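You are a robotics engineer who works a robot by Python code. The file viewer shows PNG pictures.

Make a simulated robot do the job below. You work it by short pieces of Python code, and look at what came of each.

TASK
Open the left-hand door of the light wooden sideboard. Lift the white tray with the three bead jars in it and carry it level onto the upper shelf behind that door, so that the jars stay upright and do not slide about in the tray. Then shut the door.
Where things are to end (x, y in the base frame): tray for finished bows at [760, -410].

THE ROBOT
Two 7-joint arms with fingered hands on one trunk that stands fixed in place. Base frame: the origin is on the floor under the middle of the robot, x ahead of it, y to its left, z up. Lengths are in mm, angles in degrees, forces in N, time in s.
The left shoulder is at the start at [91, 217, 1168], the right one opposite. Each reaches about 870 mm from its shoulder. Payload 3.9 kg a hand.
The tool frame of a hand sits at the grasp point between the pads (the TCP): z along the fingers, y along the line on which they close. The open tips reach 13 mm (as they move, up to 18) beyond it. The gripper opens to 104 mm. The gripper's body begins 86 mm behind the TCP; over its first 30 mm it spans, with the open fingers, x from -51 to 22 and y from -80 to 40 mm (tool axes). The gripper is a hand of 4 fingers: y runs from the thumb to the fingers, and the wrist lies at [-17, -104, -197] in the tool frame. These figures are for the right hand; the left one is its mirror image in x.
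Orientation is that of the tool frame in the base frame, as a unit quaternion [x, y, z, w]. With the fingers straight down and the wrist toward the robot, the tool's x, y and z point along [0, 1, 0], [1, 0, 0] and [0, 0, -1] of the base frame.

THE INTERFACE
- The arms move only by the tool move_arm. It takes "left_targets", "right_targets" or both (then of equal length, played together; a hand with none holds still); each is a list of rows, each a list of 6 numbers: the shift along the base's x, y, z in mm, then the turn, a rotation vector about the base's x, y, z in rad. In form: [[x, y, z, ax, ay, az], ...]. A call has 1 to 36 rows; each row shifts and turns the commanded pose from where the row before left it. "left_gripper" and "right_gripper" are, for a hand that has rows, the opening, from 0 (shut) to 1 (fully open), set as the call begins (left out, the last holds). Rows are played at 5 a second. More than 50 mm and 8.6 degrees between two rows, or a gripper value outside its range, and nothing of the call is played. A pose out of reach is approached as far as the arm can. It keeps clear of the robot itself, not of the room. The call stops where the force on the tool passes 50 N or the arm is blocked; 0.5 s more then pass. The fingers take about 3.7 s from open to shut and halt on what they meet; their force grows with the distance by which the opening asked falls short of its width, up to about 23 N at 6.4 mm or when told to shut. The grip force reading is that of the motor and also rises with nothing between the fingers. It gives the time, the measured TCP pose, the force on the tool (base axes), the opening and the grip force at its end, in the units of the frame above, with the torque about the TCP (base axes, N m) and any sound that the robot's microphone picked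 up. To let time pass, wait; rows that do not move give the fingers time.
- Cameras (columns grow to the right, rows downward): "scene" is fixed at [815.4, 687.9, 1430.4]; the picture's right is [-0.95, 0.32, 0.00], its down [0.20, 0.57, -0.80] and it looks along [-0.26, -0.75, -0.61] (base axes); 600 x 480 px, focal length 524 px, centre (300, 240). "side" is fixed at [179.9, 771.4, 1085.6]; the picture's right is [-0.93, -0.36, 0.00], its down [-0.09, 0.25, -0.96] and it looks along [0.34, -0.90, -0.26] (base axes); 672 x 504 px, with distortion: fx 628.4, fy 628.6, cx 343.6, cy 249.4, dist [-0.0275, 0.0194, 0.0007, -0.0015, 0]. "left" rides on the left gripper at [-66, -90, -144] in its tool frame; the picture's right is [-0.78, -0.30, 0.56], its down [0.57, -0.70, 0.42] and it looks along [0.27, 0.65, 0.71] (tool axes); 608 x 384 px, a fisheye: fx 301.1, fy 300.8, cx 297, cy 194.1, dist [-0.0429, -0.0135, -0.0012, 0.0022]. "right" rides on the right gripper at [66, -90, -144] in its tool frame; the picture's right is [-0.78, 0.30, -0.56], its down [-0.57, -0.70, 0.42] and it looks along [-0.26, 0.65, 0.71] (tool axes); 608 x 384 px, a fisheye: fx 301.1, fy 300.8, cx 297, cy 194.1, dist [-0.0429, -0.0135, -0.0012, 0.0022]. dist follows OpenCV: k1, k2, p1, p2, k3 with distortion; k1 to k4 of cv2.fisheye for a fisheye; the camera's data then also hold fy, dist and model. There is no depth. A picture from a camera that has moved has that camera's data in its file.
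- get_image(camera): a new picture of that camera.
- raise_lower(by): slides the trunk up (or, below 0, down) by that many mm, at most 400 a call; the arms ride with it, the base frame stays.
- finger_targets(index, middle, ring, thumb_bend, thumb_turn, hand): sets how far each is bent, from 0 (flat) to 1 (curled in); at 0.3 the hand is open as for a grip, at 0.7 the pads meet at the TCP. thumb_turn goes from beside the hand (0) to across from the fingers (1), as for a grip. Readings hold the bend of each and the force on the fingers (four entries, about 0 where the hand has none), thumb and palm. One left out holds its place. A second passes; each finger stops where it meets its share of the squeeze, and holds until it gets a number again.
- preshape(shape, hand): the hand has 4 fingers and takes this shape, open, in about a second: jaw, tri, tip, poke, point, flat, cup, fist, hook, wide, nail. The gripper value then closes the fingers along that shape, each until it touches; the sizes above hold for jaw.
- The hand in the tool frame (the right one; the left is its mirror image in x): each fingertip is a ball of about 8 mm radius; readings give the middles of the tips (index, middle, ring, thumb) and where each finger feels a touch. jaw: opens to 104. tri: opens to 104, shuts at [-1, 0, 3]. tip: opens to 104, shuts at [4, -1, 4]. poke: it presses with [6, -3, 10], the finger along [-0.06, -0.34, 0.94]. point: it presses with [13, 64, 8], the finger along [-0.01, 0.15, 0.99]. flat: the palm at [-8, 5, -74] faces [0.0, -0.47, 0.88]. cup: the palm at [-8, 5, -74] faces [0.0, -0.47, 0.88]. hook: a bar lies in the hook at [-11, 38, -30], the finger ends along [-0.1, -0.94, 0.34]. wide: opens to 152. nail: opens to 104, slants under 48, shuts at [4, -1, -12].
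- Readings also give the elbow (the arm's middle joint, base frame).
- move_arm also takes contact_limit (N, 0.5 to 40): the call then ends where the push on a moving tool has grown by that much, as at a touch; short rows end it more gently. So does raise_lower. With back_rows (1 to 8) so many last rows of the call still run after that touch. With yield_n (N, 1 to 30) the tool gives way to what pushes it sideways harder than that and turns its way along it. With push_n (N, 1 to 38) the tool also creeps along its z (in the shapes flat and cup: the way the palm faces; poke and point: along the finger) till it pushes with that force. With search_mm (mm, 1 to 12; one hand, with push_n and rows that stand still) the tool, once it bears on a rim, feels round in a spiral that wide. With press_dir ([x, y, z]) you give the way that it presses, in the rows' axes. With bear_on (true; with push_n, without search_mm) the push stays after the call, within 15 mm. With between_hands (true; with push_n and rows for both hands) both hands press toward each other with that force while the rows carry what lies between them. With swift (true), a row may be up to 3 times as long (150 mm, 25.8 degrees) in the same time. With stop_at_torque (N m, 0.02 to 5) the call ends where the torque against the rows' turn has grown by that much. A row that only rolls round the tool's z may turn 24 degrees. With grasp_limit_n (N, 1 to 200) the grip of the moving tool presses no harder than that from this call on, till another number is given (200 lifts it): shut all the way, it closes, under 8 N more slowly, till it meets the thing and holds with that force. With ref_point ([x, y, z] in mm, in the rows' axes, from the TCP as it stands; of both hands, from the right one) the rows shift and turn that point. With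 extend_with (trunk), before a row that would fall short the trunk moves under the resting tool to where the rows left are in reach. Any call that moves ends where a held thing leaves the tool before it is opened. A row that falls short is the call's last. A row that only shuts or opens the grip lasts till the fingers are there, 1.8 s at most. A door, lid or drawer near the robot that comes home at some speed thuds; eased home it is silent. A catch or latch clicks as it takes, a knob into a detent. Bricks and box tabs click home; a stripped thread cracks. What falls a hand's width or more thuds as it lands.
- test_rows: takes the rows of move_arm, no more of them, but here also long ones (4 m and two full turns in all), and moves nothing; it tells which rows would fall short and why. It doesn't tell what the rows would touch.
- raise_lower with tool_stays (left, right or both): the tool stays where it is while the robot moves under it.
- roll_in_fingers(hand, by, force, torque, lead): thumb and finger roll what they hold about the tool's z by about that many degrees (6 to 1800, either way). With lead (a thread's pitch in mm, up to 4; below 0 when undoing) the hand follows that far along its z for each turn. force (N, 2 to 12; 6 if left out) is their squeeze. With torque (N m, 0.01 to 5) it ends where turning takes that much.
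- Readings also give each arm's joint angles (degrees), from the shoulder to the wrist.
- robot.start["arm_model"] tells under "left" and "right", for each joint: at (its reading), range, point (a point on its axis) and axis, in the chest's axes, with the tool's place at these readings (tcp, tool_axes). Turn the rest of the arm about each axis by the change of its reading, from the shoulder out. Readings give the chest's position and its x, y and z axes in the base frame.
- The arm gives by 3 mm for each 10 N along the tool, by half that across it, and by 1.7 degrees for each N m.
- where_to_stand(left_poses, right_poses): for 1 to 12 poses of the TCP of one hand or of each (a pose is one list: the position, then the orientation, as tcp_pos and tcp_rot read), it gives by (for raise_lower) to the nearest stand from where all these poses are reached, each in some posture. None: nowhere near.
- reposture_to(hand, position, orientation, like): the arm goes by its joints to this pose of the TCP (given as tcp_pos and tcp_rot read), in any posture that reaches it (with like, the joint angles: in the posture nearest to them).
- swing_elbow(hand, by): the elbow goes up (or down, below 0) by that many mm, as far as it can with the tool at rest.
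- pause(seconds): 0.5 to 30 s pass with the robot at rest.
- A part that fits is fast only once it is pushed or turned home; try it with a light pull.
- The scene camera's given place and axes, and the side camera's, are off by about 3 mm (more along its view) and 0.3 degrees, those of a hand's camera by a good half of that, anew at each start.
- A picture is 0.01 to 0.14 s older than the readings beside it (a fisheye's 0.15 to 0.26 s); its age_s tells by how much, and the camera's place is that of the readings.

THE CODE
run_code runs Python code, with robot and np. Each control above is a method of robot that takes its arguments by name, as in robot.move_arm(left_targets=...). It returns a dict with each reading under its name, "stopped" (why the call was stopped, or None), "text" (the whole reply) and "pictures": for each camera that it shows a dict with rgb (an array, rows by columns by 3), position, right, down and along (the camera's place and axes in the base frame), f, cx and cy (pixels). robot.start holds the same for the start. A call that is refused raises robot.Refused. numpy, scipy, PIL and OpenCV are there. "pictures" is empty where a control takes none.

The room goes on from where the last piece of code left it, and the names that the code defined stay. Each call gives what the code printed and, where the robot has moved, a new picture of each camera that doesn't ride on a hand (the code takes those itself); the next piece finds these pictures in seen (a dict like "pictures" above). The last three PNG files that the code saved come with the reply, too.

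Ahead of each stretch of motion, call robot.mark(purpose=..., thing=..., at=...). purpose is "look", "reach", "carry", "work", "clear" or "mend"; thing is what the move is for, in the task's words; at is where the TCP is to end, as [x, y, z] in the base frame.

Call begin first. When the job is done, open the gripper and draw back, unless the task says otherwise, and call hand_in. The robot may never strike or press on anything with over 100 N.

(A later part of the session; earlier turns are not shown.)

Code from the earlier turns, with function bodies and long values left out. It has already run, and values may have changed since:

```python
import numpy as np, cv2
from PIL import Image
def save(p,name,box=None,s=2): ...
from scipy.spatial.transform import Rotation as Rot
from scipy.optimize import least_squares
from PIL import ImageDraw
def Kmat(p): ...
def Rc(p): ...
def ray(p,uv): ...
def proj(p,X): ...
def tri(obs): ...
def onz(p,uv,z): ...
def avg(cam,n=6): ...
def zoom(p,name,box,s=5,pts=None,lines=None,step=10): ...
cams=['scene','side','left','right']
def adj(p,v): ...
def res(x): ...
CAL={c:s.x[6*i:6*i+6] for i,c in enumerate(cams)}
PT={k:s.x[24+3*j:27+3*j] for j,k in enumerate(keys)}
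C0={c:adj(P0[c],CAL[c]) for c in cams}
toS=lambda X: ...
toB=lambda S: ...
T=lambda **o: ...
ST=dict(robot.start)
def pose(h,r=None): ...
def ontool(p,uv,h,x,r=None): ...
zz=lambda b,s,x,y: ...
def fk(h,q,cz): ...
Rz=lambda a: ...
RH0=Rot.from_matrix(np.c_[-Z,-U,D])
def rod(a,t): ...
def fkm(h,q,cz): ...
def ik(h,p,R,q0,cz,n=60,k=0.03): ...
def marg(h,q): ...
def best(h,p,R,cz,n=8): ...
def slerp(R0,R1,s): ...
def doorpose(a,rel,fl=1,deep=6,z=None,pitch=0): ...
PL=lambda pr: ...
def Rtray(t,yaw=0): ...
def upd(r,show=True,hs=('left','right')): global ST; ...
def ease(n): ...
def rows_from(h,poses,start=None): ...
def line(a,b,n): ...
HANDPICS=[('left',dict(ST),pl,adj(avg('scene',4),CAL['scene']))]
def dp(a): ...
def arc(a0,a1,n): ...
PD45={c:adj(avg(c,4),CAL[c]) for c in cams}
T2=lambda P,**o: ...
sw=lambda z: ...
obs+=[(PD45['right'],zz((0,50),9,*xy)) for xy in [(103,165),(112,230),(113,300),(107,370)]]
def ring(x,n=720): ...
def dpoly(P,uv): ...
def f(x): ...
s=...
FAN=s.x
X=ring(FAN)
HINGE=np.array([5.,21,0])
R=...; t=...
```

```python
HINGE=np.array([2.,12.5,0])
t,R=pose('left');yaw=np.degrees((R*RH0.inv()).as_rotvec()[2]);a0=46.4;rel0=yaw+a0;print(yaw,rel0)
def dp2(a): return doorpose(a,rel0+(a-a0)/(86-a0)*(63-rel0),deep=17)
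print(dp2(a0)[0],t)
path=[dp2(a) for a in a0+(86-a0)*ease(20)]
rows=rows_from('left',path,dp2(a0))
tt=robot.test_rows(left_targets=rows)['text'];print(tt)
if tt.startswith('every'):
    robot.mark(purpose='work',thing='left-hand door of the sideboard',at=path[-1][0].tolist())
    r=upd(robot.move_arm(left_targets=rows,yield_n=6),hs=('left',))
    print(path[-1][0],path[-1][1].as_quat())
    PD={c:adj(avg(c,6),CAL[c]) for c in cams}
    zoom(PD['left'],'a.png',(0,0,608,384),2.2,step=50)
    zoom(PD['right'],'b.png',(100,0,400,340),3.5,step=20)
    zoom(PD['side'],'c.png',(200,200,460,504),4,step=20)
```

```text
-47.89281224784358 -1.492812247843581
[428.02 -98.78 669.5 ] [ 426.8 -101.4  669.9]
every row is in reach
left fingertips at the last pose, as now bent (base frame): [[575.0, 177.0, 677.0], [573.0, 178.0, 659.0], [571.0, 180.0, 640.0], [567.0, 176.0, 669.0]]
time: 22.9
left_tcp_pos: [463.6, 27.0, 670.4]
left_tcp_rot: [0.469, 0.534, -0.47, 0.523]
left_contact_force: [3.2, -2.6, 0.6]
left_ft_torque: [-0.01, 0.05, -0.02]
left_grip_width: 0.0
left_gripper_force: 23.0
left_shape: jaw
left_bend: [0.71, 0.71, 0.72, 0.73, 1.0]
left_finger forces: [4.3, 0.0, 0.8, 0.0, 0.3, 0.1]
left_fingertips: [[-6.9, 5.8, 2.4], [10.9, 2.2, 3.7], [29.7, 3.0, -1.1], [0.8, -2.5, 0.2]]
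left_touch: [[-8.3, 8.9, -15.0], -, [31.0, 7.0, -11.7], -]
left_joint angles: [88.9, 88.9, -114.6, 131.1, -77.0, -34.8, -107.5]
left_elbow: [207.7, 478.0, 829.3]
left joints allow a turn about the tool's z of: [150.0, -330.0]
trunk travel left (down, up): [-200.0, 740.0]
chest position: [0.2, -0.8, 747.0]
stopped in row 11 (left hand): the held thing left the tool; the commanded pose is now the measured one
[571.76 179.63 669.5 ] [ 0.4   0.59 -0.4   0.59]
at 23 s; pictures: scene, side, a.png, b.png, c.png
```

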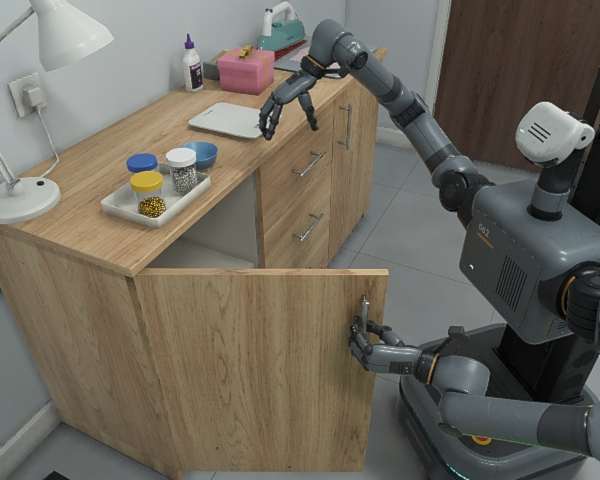

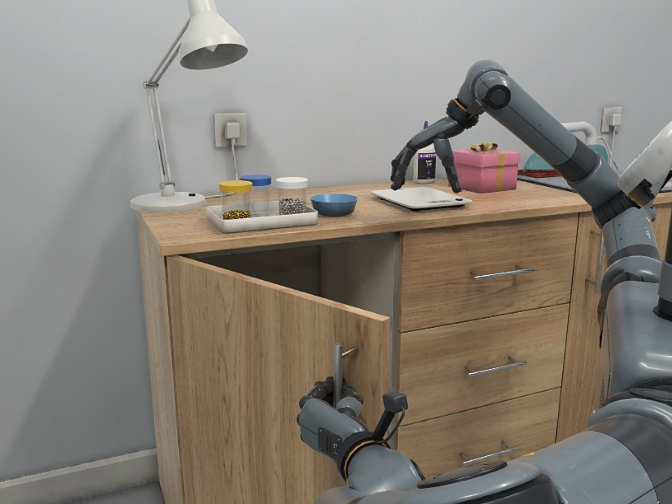

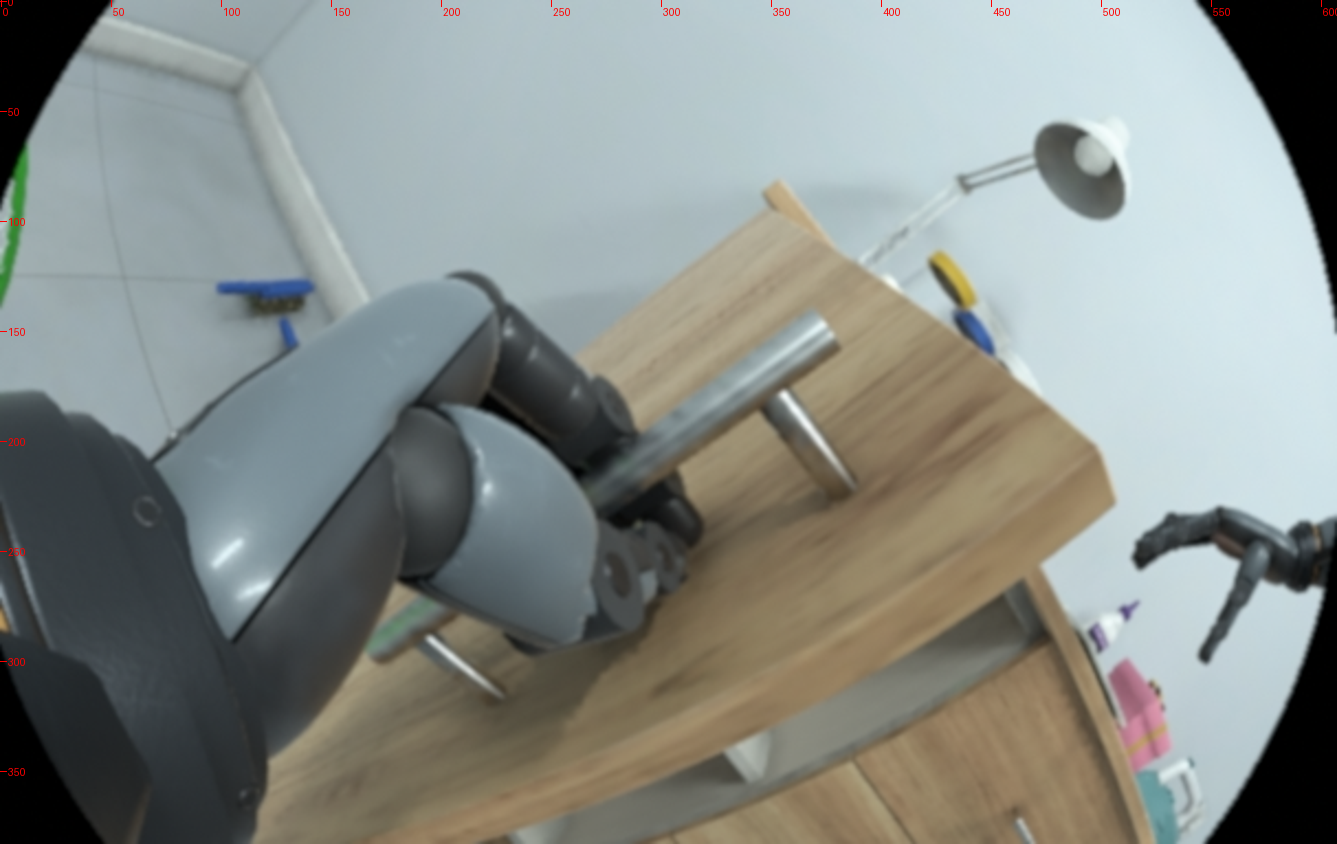

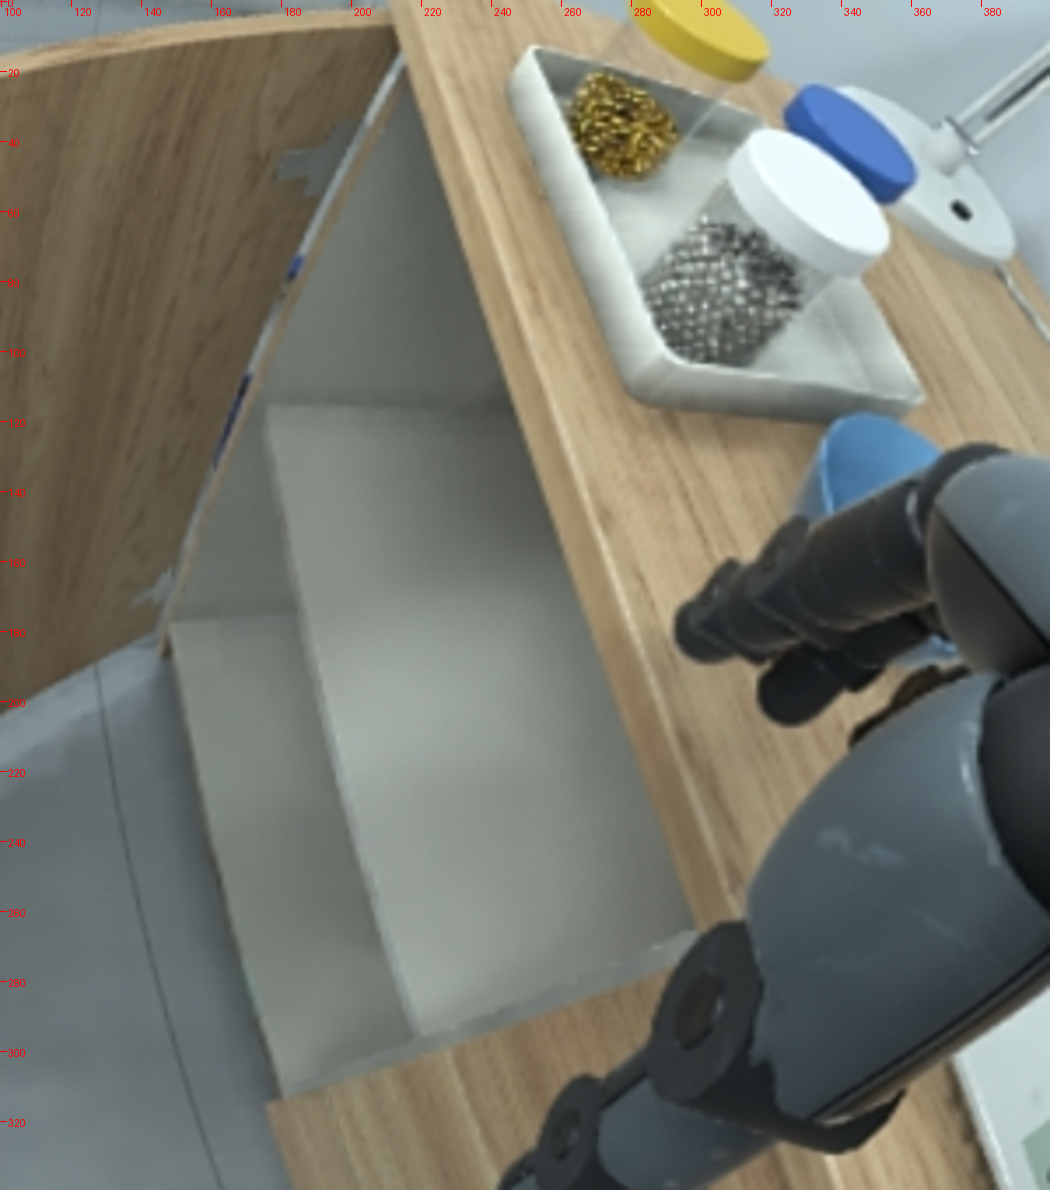

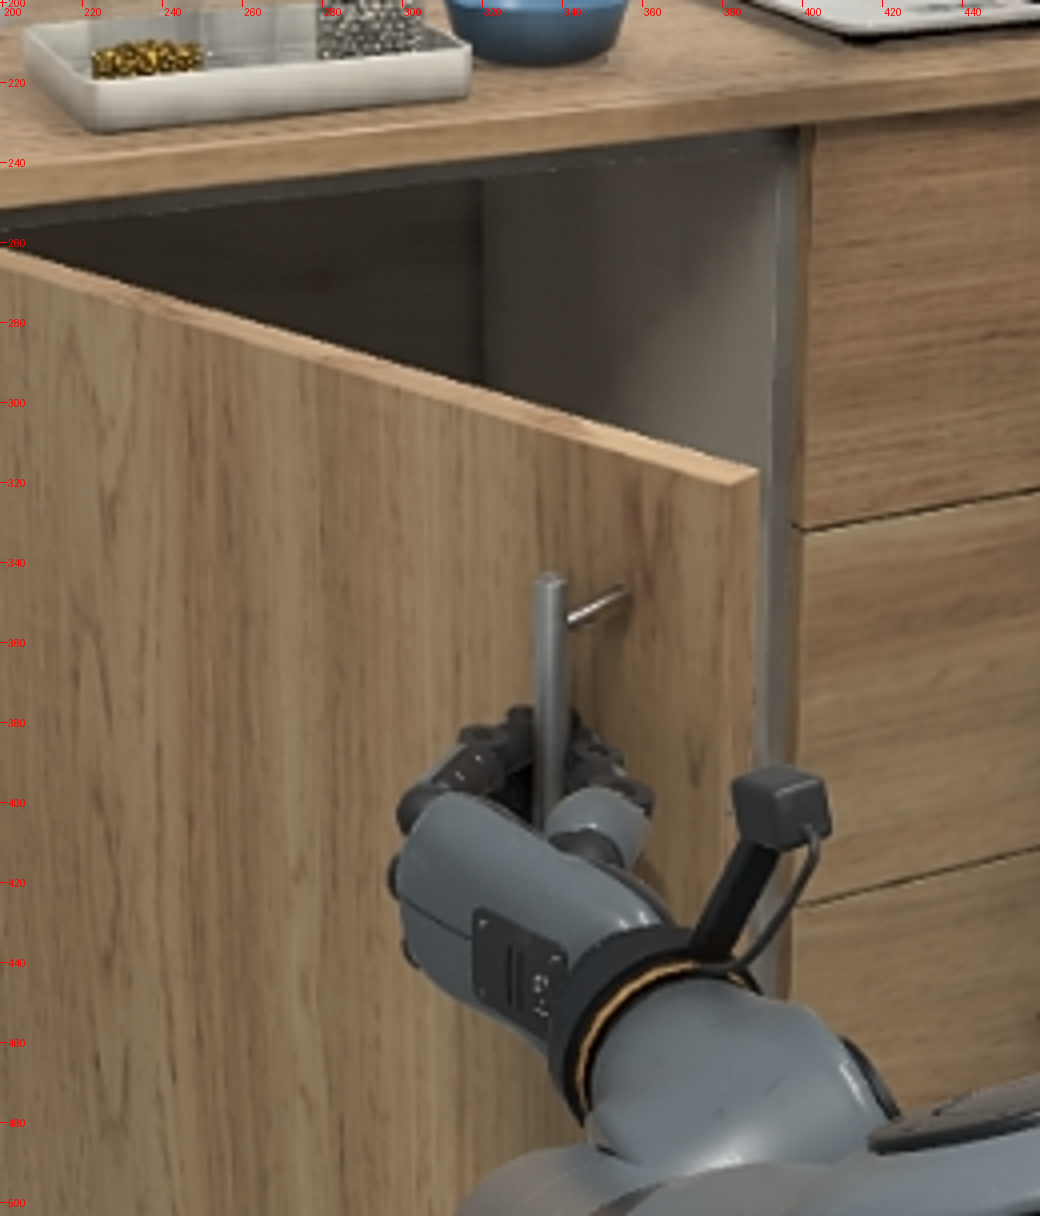

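```python
P64=PD
obs2=obs+[(PD['left'],zz((0,0),2.2,*xy)) for xy in [(23,160),(20,200),(13,245),(4,285)]]
def f(x):
    X=ring(x,180);return [dpoly(proj(p,X),np.array(uv)) for p,uv in obs2]+[(x[4]-22)/8,x[5]/8,(x[3]-170)/25]
s=least_squares(f,[600,480,430,160,22,0],x_scale=[10,10,10,10,1,1]);print(s.x,s.cost);FAN=s.x;X=ring(FAN)
t,R=pose('left');b=toS(t+R.apply([0,2,-17]))-HINGE;a0=np.degrees(np.arctan2(-b[1],b[0]))-4.8
rel0=np.degrees((R*RH0.inv()).as_rotvec()[2])+a0;print(a0,rel0,np.hypot(*b[:2]))
path=[dp2(a) for a in a0+(86-a0)*ease(14)]
w=path[-1][0]+path[-1][1].apply([17,-104,-197]);print(w,np.linalg.norm(X-w,axis=1).min(),np.linalg.norm(FAN[:3]-w)-FAN[3])
rows=rows_from('left',path,dp2(a0))
tt=robot.test_rows(left_targets=rows)['text'];print(tt)
if tt.startswith('every') and np.linalg.norm(X-w,axis=1).min()>150:
    r=upd(robot.move_arm(left_targets=rows,yield_n=6),hs=('left',))
    print(path[-1][0],path[-1][1].as_quat())
    PD={c:adj(avg(c,6),CAL[c]) for c in cams}
    zoom(PD['left'],'a.png',(0,0,608,384),2.2,step=50)
    zoom(PD['scene'],'b.png',(120,160,330,370),5,step=20)
    zoom(PD['side'],'c.png',(200,200,460,504),4,step=20)
```

```text
[622.7  495.76 485.25 211.82   1.08 -13.  ] 23.866561829160226
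62.90811077707133 24.875471273798347 454.44681596216196
[402.04 323.92 652.5 ] 190.07284807120868 114.06213998660351
every row is in reach
left fingertips at the last pose, as now bent (base frame): [[578.0, 179.0, 677.0], [576.0, 179.0, 659.0], [574.0, 183.0, 640.0], [571.0, 179.0, 669.0]]
time: 26.1
left_tcp_pos: [576.0, 174.2, 670.7]
left_tcp_rot: [0.411, 0.583, -0.408, 0.57]
left_contact_force: [1.5, -2.5, -0.9]
left_ft_torque: [-0.03, 0.02, -0.05]
left_grip_width: 0.0
left_gripper_force: 22.9
left_shape: jaw
left_bend: [0.71, 0.71, 0.72, 0.73, 1.0]
left_finger forces: [2.9, 0.1, 0.3, 0.1, 0.4, 0.0]
left_fingertips: [[-6.9, 5.8, 2.4], [10.9, 2.2, 3.7], [29.7, 3.0, -1.1], [1.4, -1.6, 0.6]]
left_touch: [[-9.2, 9.2, -15.9], -, [31.2, 6.6, -13.1], [-0.3, -3.0, -18.9]]
left_joint angles: [87.7, 96.8, -110.6, 112.4, -95.5, -29.4, -79.7]
left_elbow: [171.1, 484.9, 835.0]
left joints allow a turn about the tool's z of: [150.0, -10.0]
trunk travel left (down, up): [-200.0, 740.0]
chest position: [-0.8, 0.2, 746.0]
[571.76 179.63 669.5 ] [ 0.4   0.59 -0.4   0.59]
at 26 s; pictures: scene, side, a.png, b.png, c.png
```

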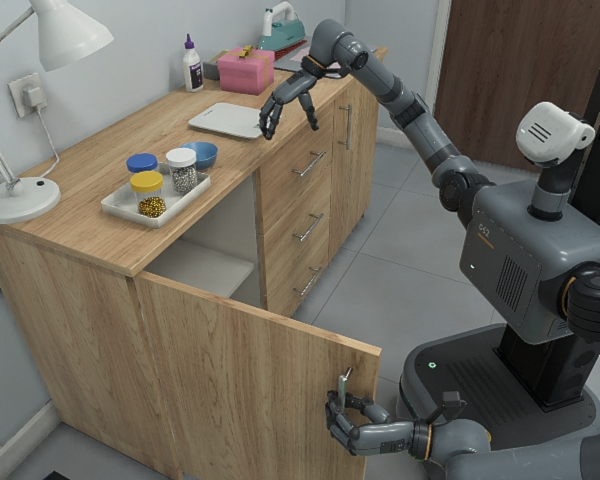

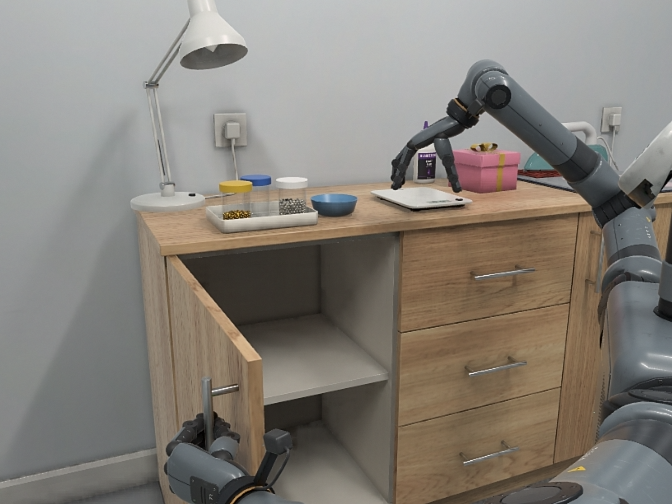

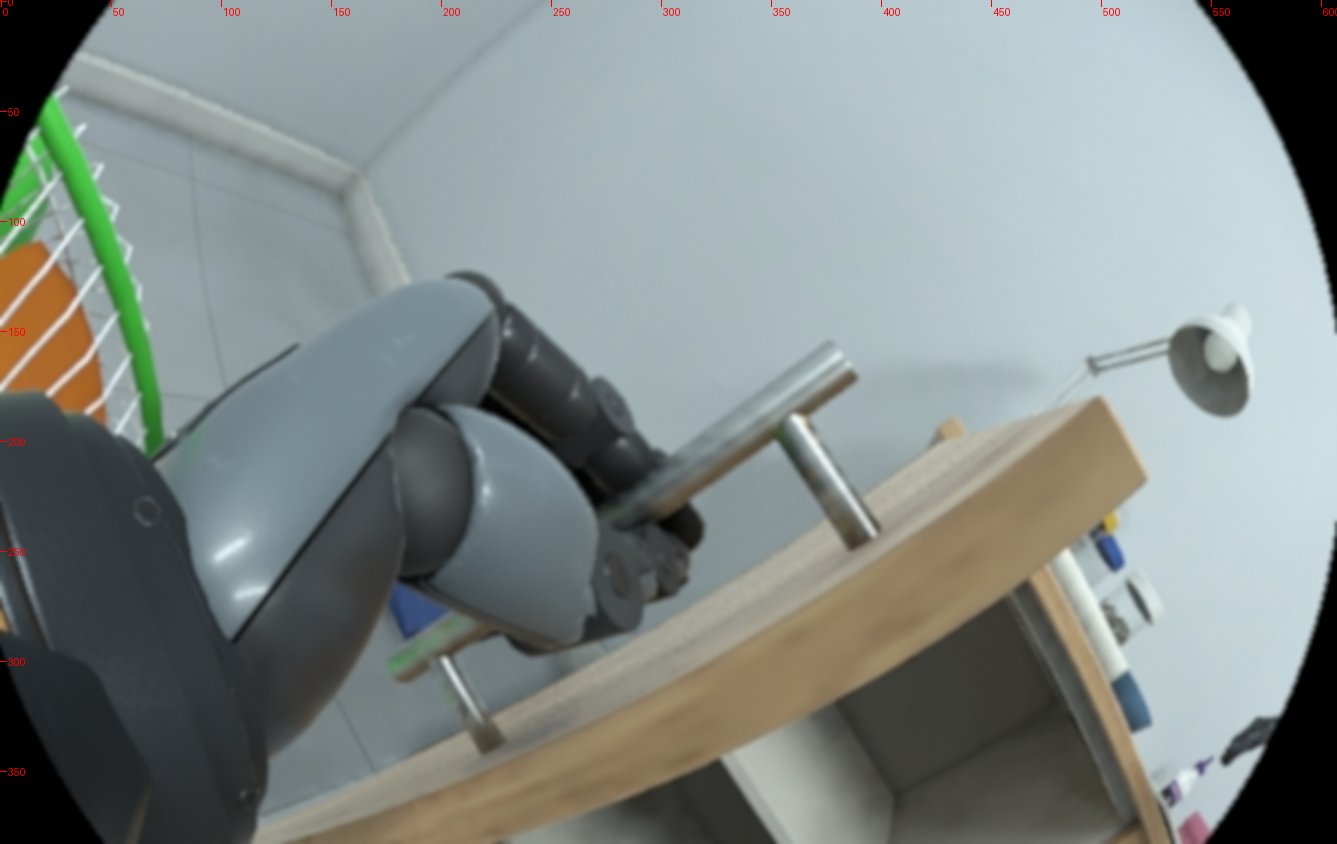

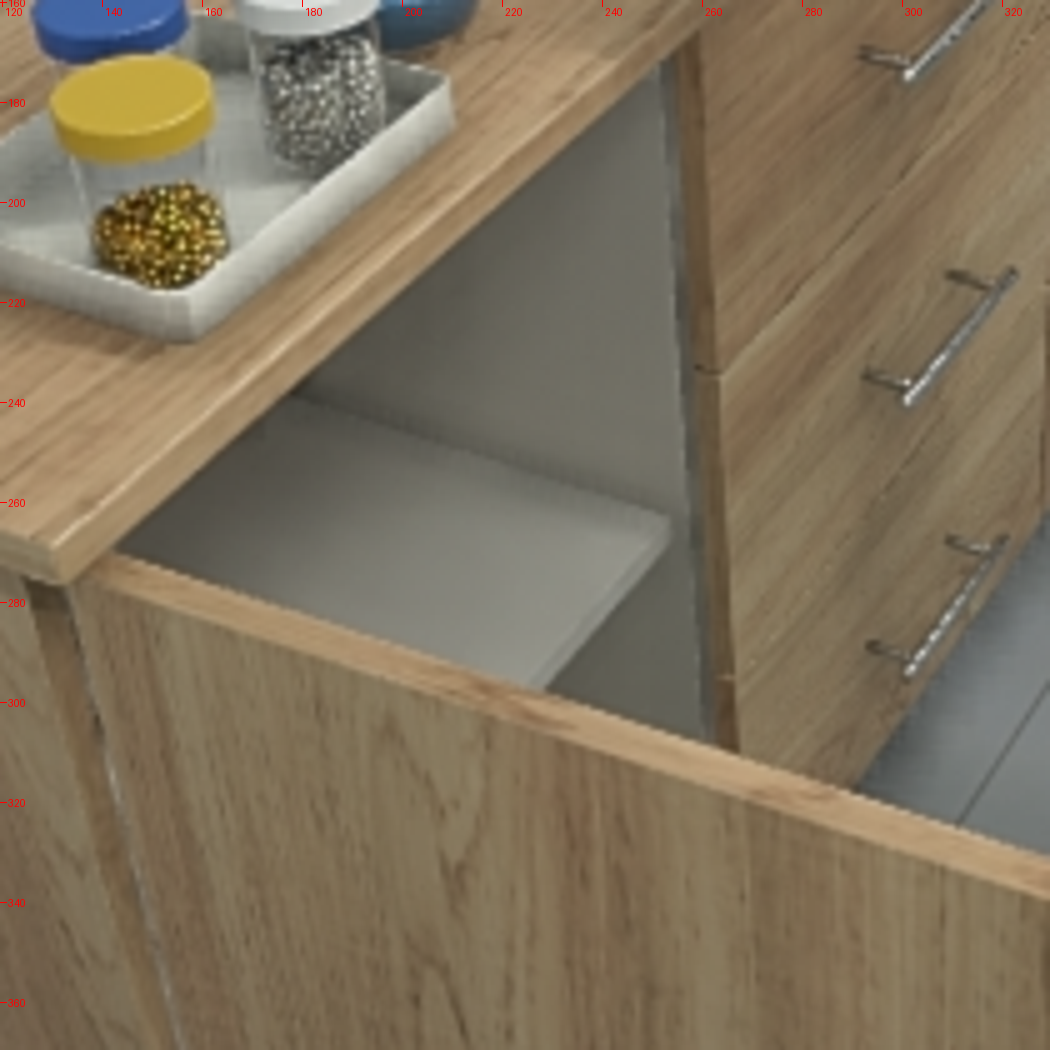

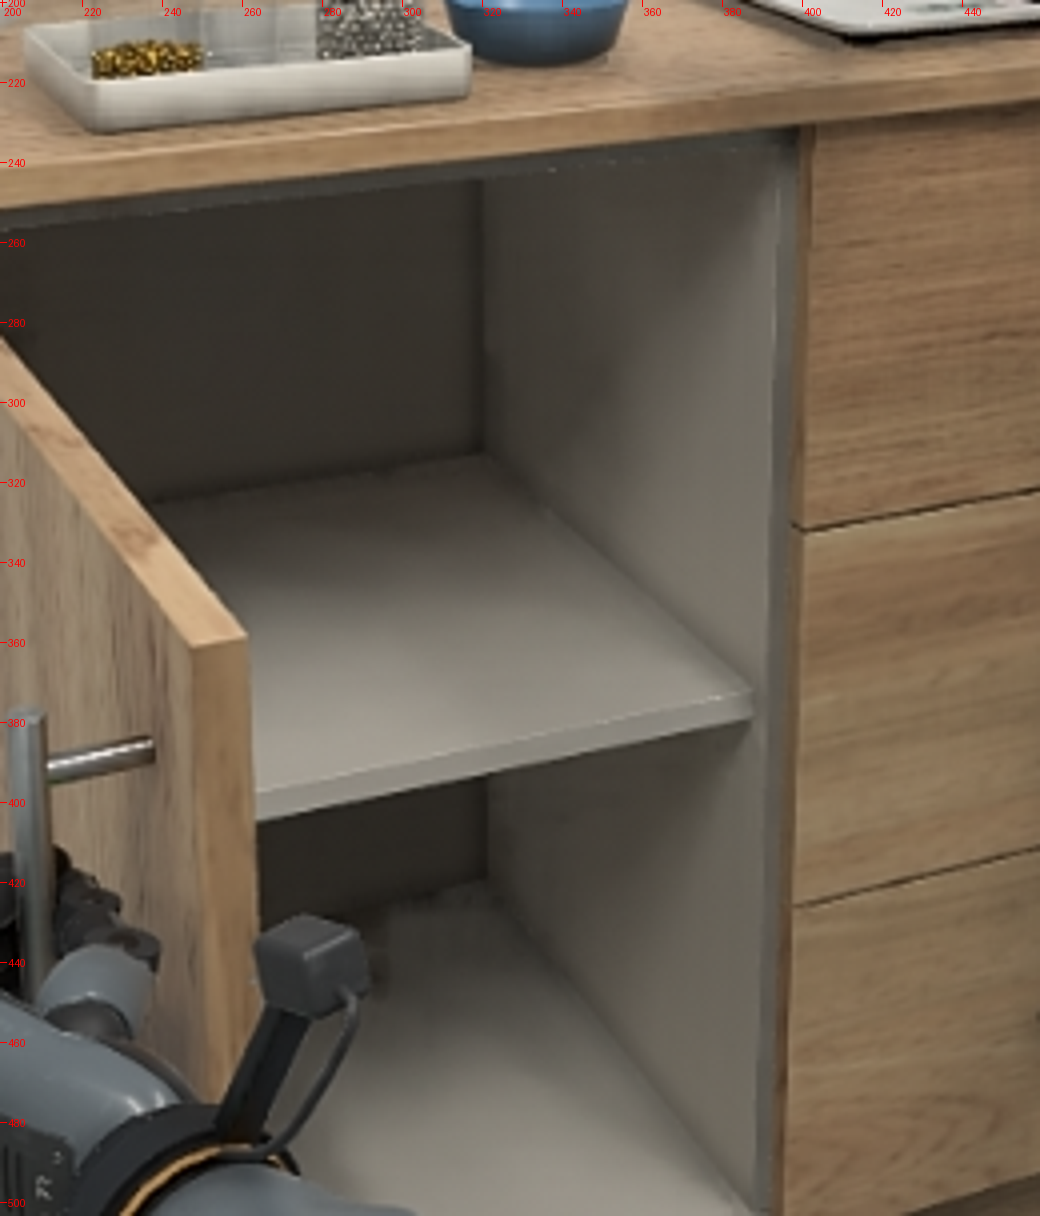

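```python
HANDPICS.append(('left',dict(ST),PD['left'],PD['scene']))
sh=T2(PD,scene=zz((120,160),5,669,517),side=zz((200,200),4,752,691));print('shelf corner',sh)
zs=sh[0][2]
print(toS(onz(PD['side'],zz((200,200),4,258,794),zs)),toS(onz(PD['side'],zz((200,200),4,484,453),zs)),toS(onz(P64['right'],zz((100,0),3.5,268,405),zs)),toS(onz(P64['right'],zz((100,0),3.5,425,1030),zs)))
print('rail',T2(PD,scene=zz((120,160),5,660,75),side=zz((200,200),4,780,145)))
def rrect(c,w,l,r,z,yaw=0):
    P=[]
    for sx,sy,a in [(1,1,0),(-1,1,90),(-1,-1,180),(1,-1,270)]:
        for t in np.radians(np.linspace(a,a+90,4)): P.append([sx*(w/2-r)+r*np.cos(t),sy*(l/2-r)+r*np.sin(t),0])
    P.append(P[0]);return toB(Rz(yaw).apply(P)+[c[0],c[1],z])
def circ(c,r,z): return toB([[c[0]+r*np.cos(t),c[1]+r*np.sin(t),z] for t in np.linspace(0,2*np.pi,25)])
TC=(218.7,105.4)
LN=[rrect(TC,200,150,10,827),rrect(TC,196,146,10,797)]+[circ(toS(PT[k]),30,887.5) for k in ('yel','blu','whi')]
zoom(PD['right'],'a.png',(230,0,380,135),8,lines=LN)
zoom(PD['side'],'b.png',(195,165,330,245),10,lines=LN)
zoom(PD['right'],'c.png',(230,0,380,135),8)
```

```text
shelf corner (array([491.4,  46.4, 428.8]), [[-0.0, 0.2], [0.1, -0.2]])
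[193.95  44.73 428.8 ] [491.03 463.1  428.8 ] [ 24.65  49.37 428.8 ] [490.    49.79 428.8 ]
rail (array([482.1,  21.6, 753.4]), [[1.2, -3.2], [-2.5, 3.3]])
at 26 s; pictures: a.png, b.png, c.png
```

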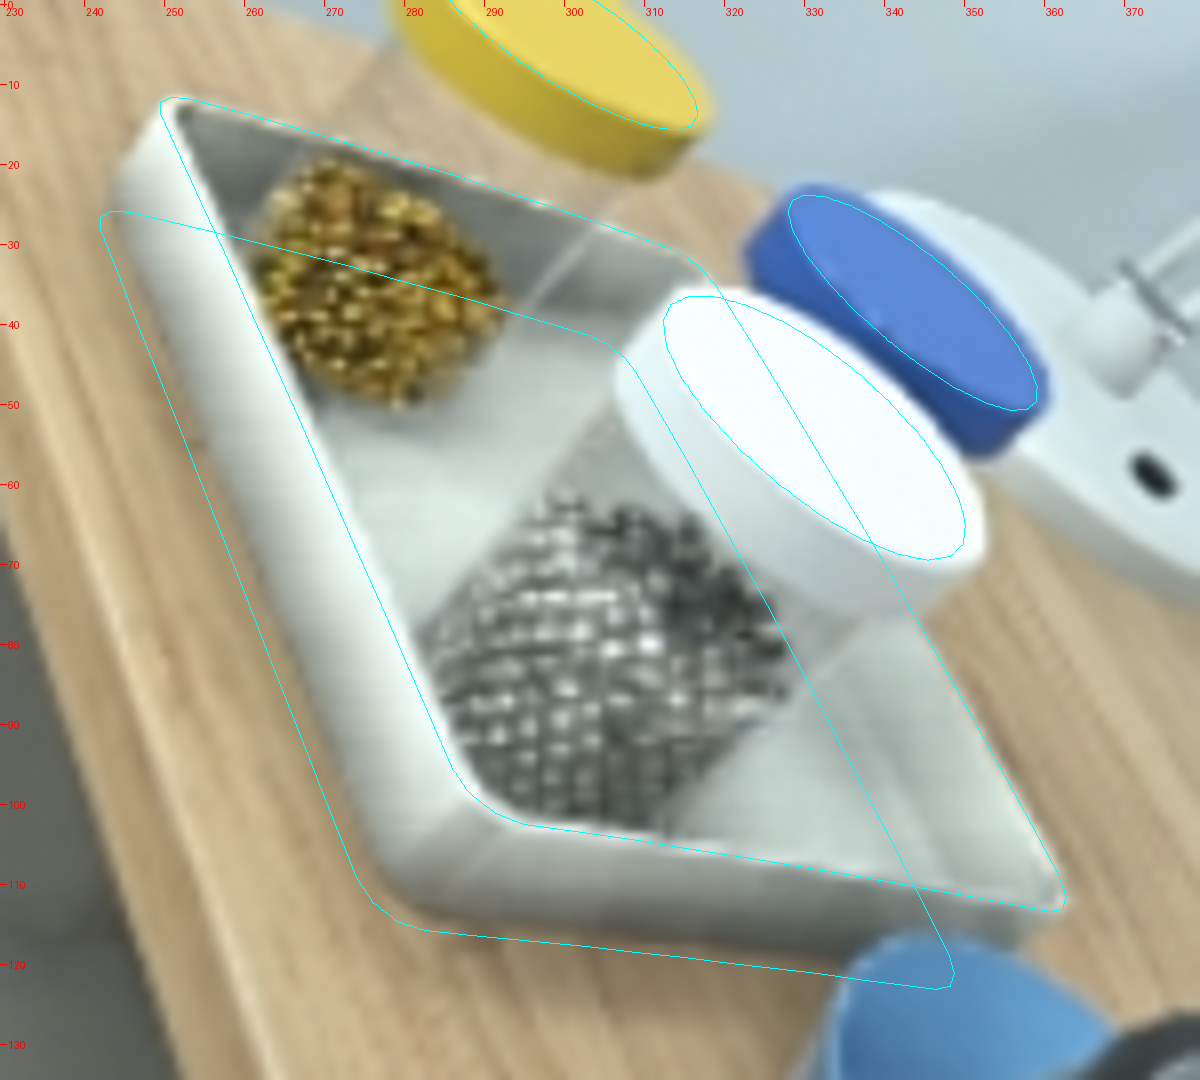

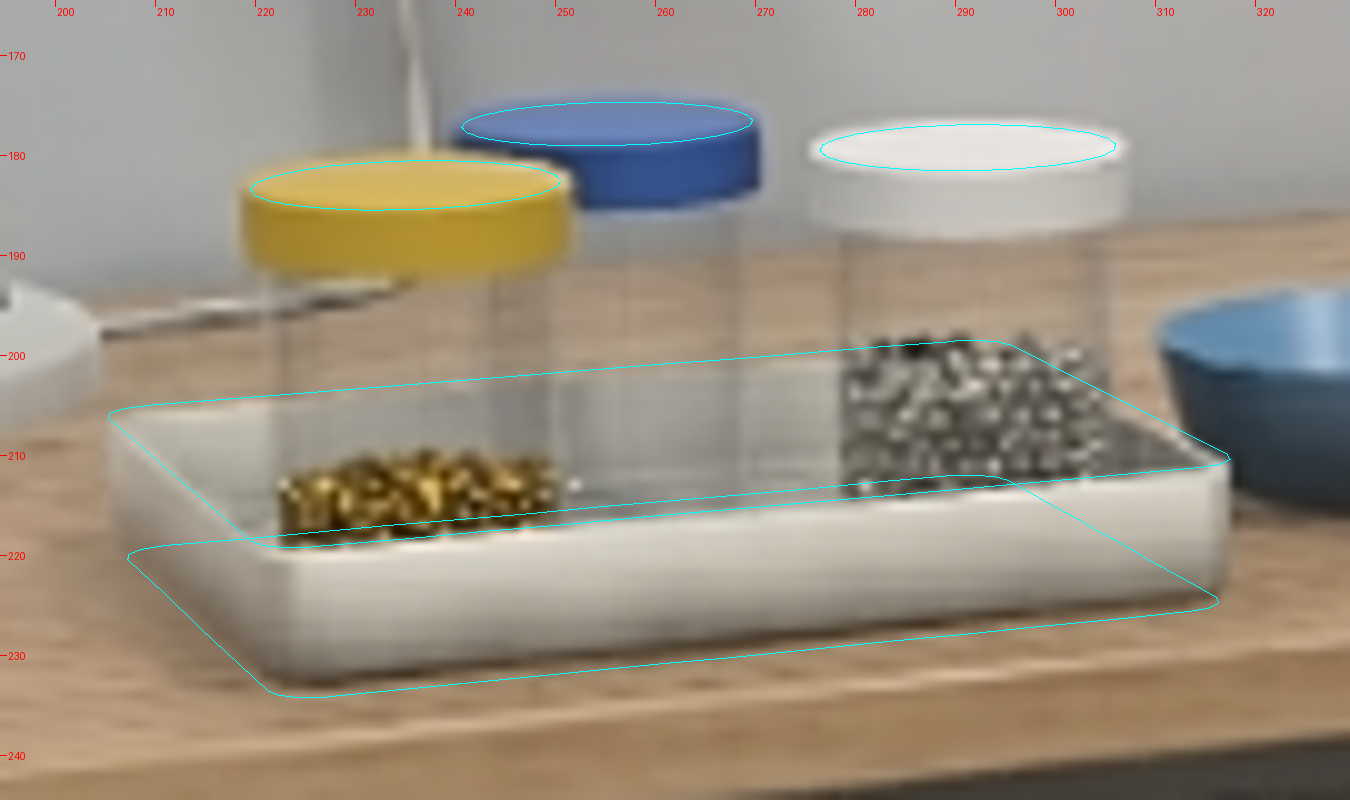

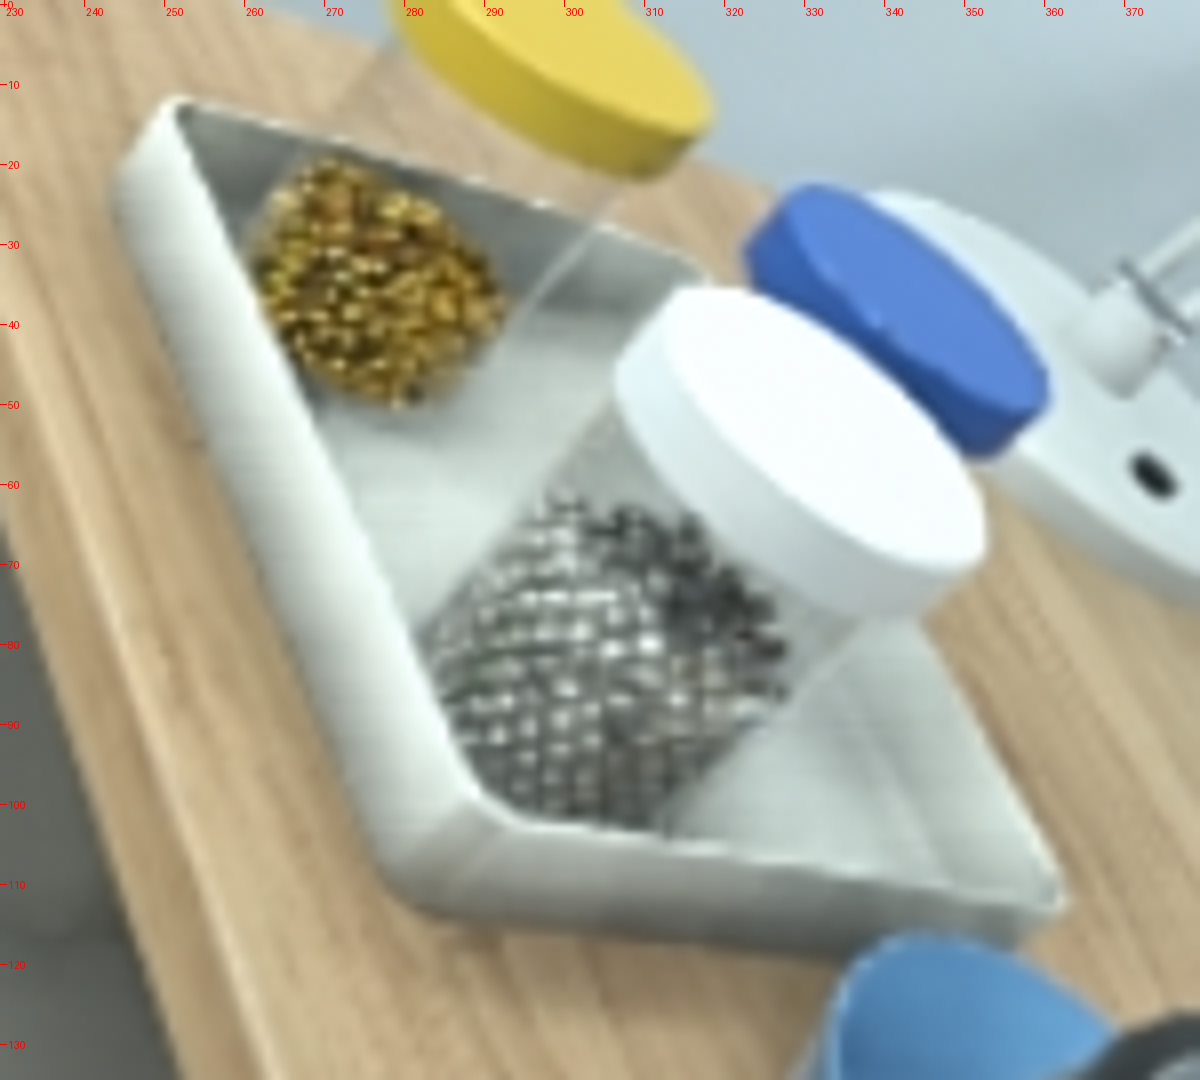

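```python
t,R=pose('left')
def grid(x,t,R,ys=range(-60,61,20),zs=range(-100,21,20)):
    return [t+R.apply([[x,y,zs[0]],[x,y,zs[-1]]]) for y in ys]+[t+R.apply([[x,ys[0],z],[x,ys[-1],z]]) for z in zs]
def rect(p,t,R,x,name,s=7,yr=(-70,70),zr=(-120,25)):
    ys=np.arange(yr[0]*s,yr[1]*s)/s;zs=np.arange(zr[0]*s,zr[1]*s)/s;Y,Zz=np.meshgrid(ys,zs)
    uv=proj(p,t+R.apply(np.c_[np.full(Y.size,x),Y.ravel(),Zz.ravel()])).astype(np.float32).reshape(*Y.shape,2)
    im=cv2.remap(p['rgb'],uv[...,0],uv[...,1],cv2.INTER_CUBIC);im=(255*(im/255.)**.6).astype(np.uint8);im=Image.fromarray(im);d=ImageDraw.Draw(im)
    for y in range(yr[0],yr[1],10):
        d.text(((y-yr[0])*s,0),str(y),fill='red')
        for z in range(zr[0],zr[1],10):
            a,b=(y-yr[0])*s,(z-zr[0])*s;d.ellipse([a-1,b-1,a+1,b+1],fill='red');d.text((0,b),str(z),fill='red')
    im.save(name)
rect(PD['scene'],t,R,-8,'a.png');rect(PD['left'],t,R,-10,'b.png')
h,st,pl_,ps_=HANDPICS[0];rect(pl_,*pose('left',st),-11,'c.png')
```

```text
at 26 s; pictures: a.png, b.png, c.png
```

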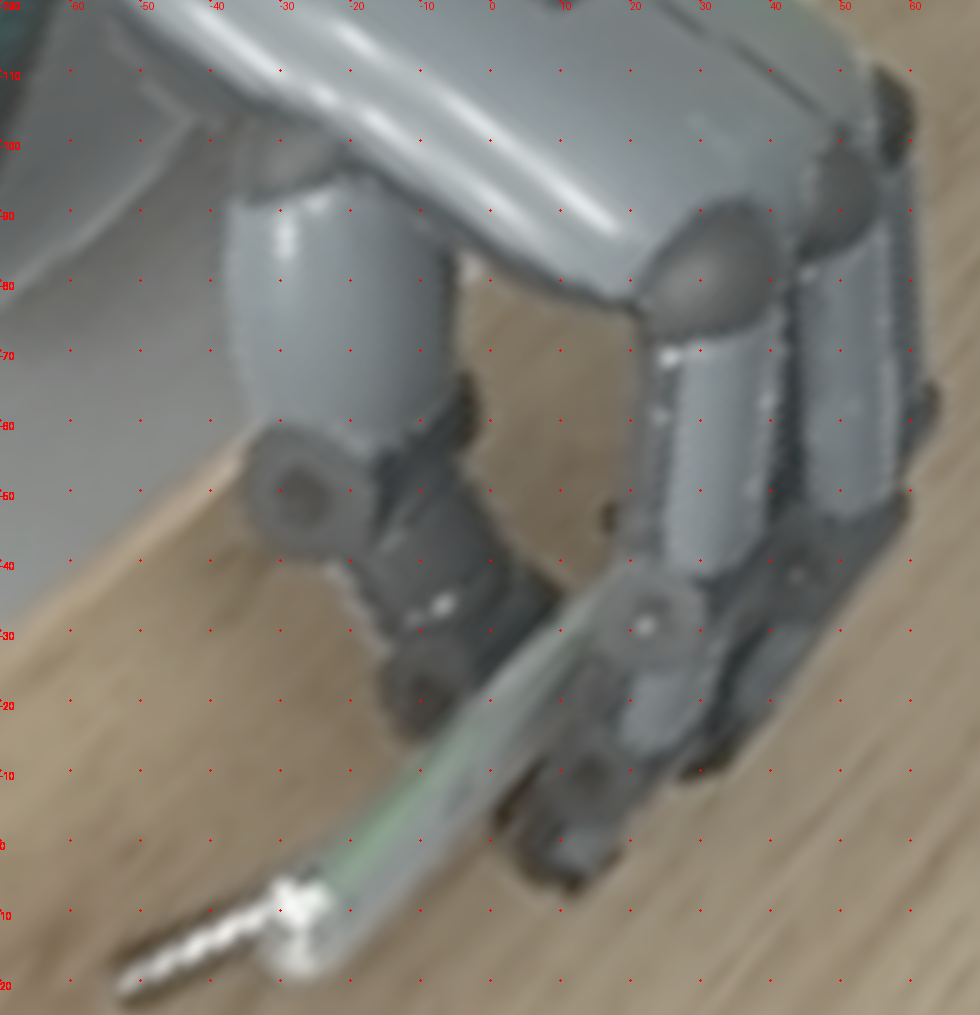

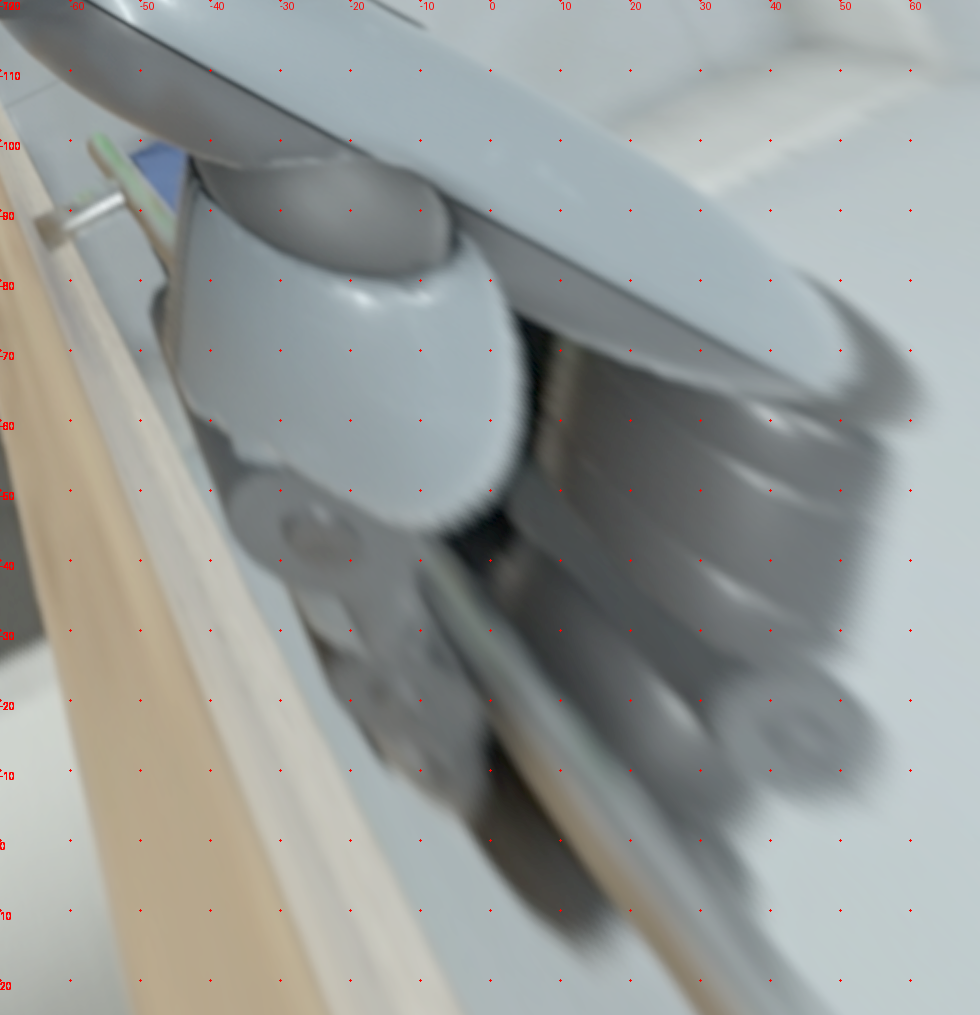

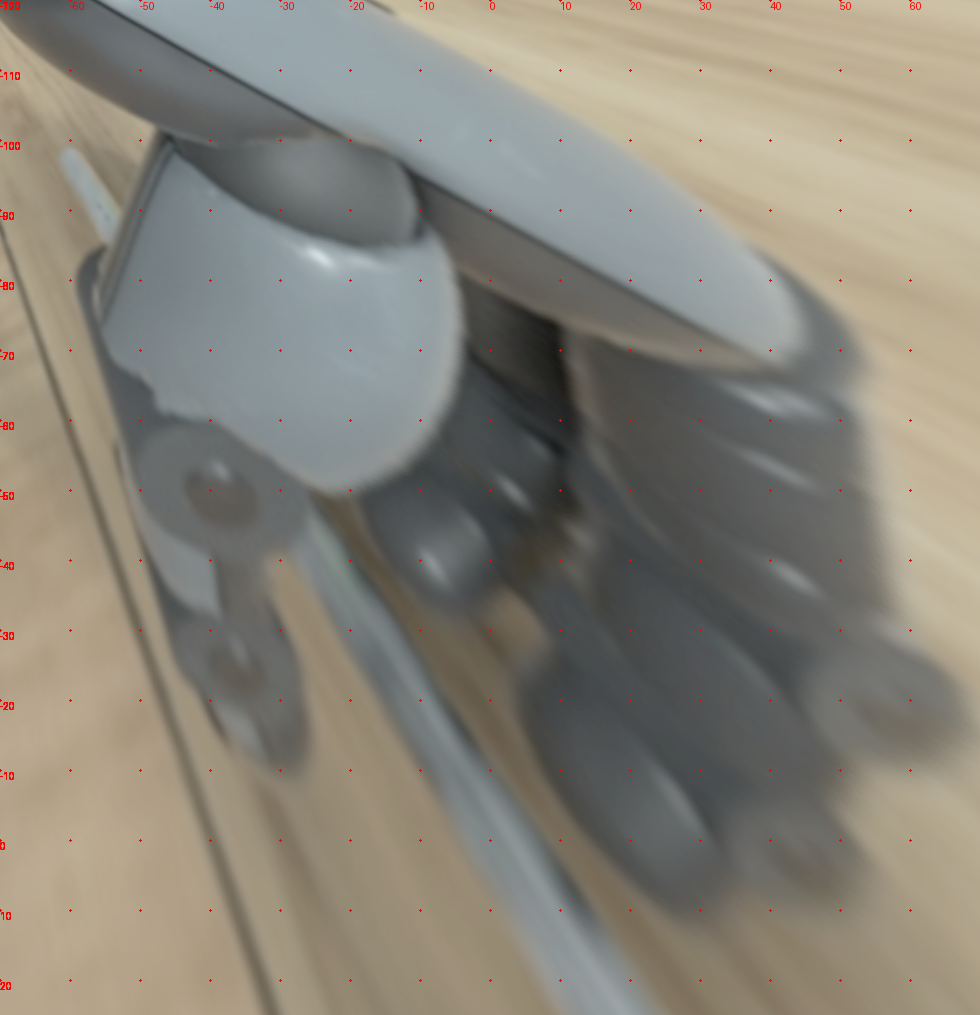

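```python
W=[((211,20,880),15),((211,30,812),15),((211,30,835),32),((225,-100,835),32),((276,-180,800),32),((276,-180,650),32),((276,-150,480),32),((276,58,465),32),((276,58,445),32),((276,58,445),15),((276,50,490),15),((276,-100,520),20)]
poses=[(toB(s),Rtray(t)) for s,t in W]
print(robot.test_rows(right_targets=rows_from('right',poses))['text'])
q=np.array(ST['right_joint angles']);a=pose('right')
for b,w in zip(poses,W):
    for s_ in np.linspace(0,1,12): q,e=ik('right',a[0]+(b[0]-a[0])*s_,slerp(a[1],b[1],s_),q,747,k=0.003)
    a=b;pts=fkm('right',q,747)[2];print(w,q.round(),round(e,1),'elbow',toS(pts[3]).round(),'wrist',toS(pts[5]).round())
```

```text
every row is in reach
right fingertips at the last pose, as now bent (base frame): [[657.0, -277.0, 538.0], [641.0, -295.0, 537.0], [623.0, -310.0, 541.0], [569.0, -206.0, 499.0]]
((211, 20, 880), 15) [-63. 144.  84.  87.  65. -79.  83.] 90.6 elbow [ 653. -259.  904.] wrist [ 331. -160. 1007.]
((211, 30, 812), 15) [-63. 144.  76.  90.  65. -74.  89.] 81.1 elbow [ 653. -257.  900.] wrist [ 323. -147.  954.]
((211, 30, 835), 32) [-63. 144.  74.  94.  48. -75.  95.] 70.5 elbow [ 653. -257.  899.] wrist [ 313. -175.  934.]
((225, -100, 835), 32) [-63. 144.  83. 110.  51. -94. 101.] 50.5 elbow [ 653. -259.  903.] wrist [ 304. -288.  941.]
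((276, -180, 800), 32) [ -63.  144.   86.  122.   58. -110.  112.] 33.2 elbow [ 653. -260.  906.] wrist [ 314. -356.  918.]
((276, -180, 650), 32) [-63. 144.  65. 133.  47. -98. 129.] 41.4 elbow [ 654. -254.  895.] wrist [ 339. -357.  779.]
((276, -150, 480), 32) [-63. 144.  40. 132.  30. -79. 143.] 105.9 elbow [ 661. -249.  885.] wrist [ 391. -308.  669.]
((276, 58, 465), 32) [-63. 144.  30. 108.  25. -54. 140.] 126.3 elbow [ 664. -248.  882.] wrist [ 408. -150.  665.]
((276, 58, 445), 32) [-63. 144.  28. 108.  23. -53. 142.] 138.0 elbow [ 665. -248.  881.] wrist [ 415. -151.  657.]
((276, 58, 445), 15) [-63. 144.  31. 105.  41. -44. 130.] 122.3 elbow [ 664. -248.  882.] wrist [ 407. -124.  678.]
((276, 50, 490), 15) [-63. 144.  36. 104.  45. -48. 125.] 96.1 elbow [ 662. -249.  884.] wrist [ 389. -125.  701.]
((276, -100, 520), 20) [-63. 144.  46. 123.  43. -71. 133.] 62.4 elbow [ 659. -250.  887.] wrist [ 359. -255.  704.]
at 26 s; pictures: scene, side
```

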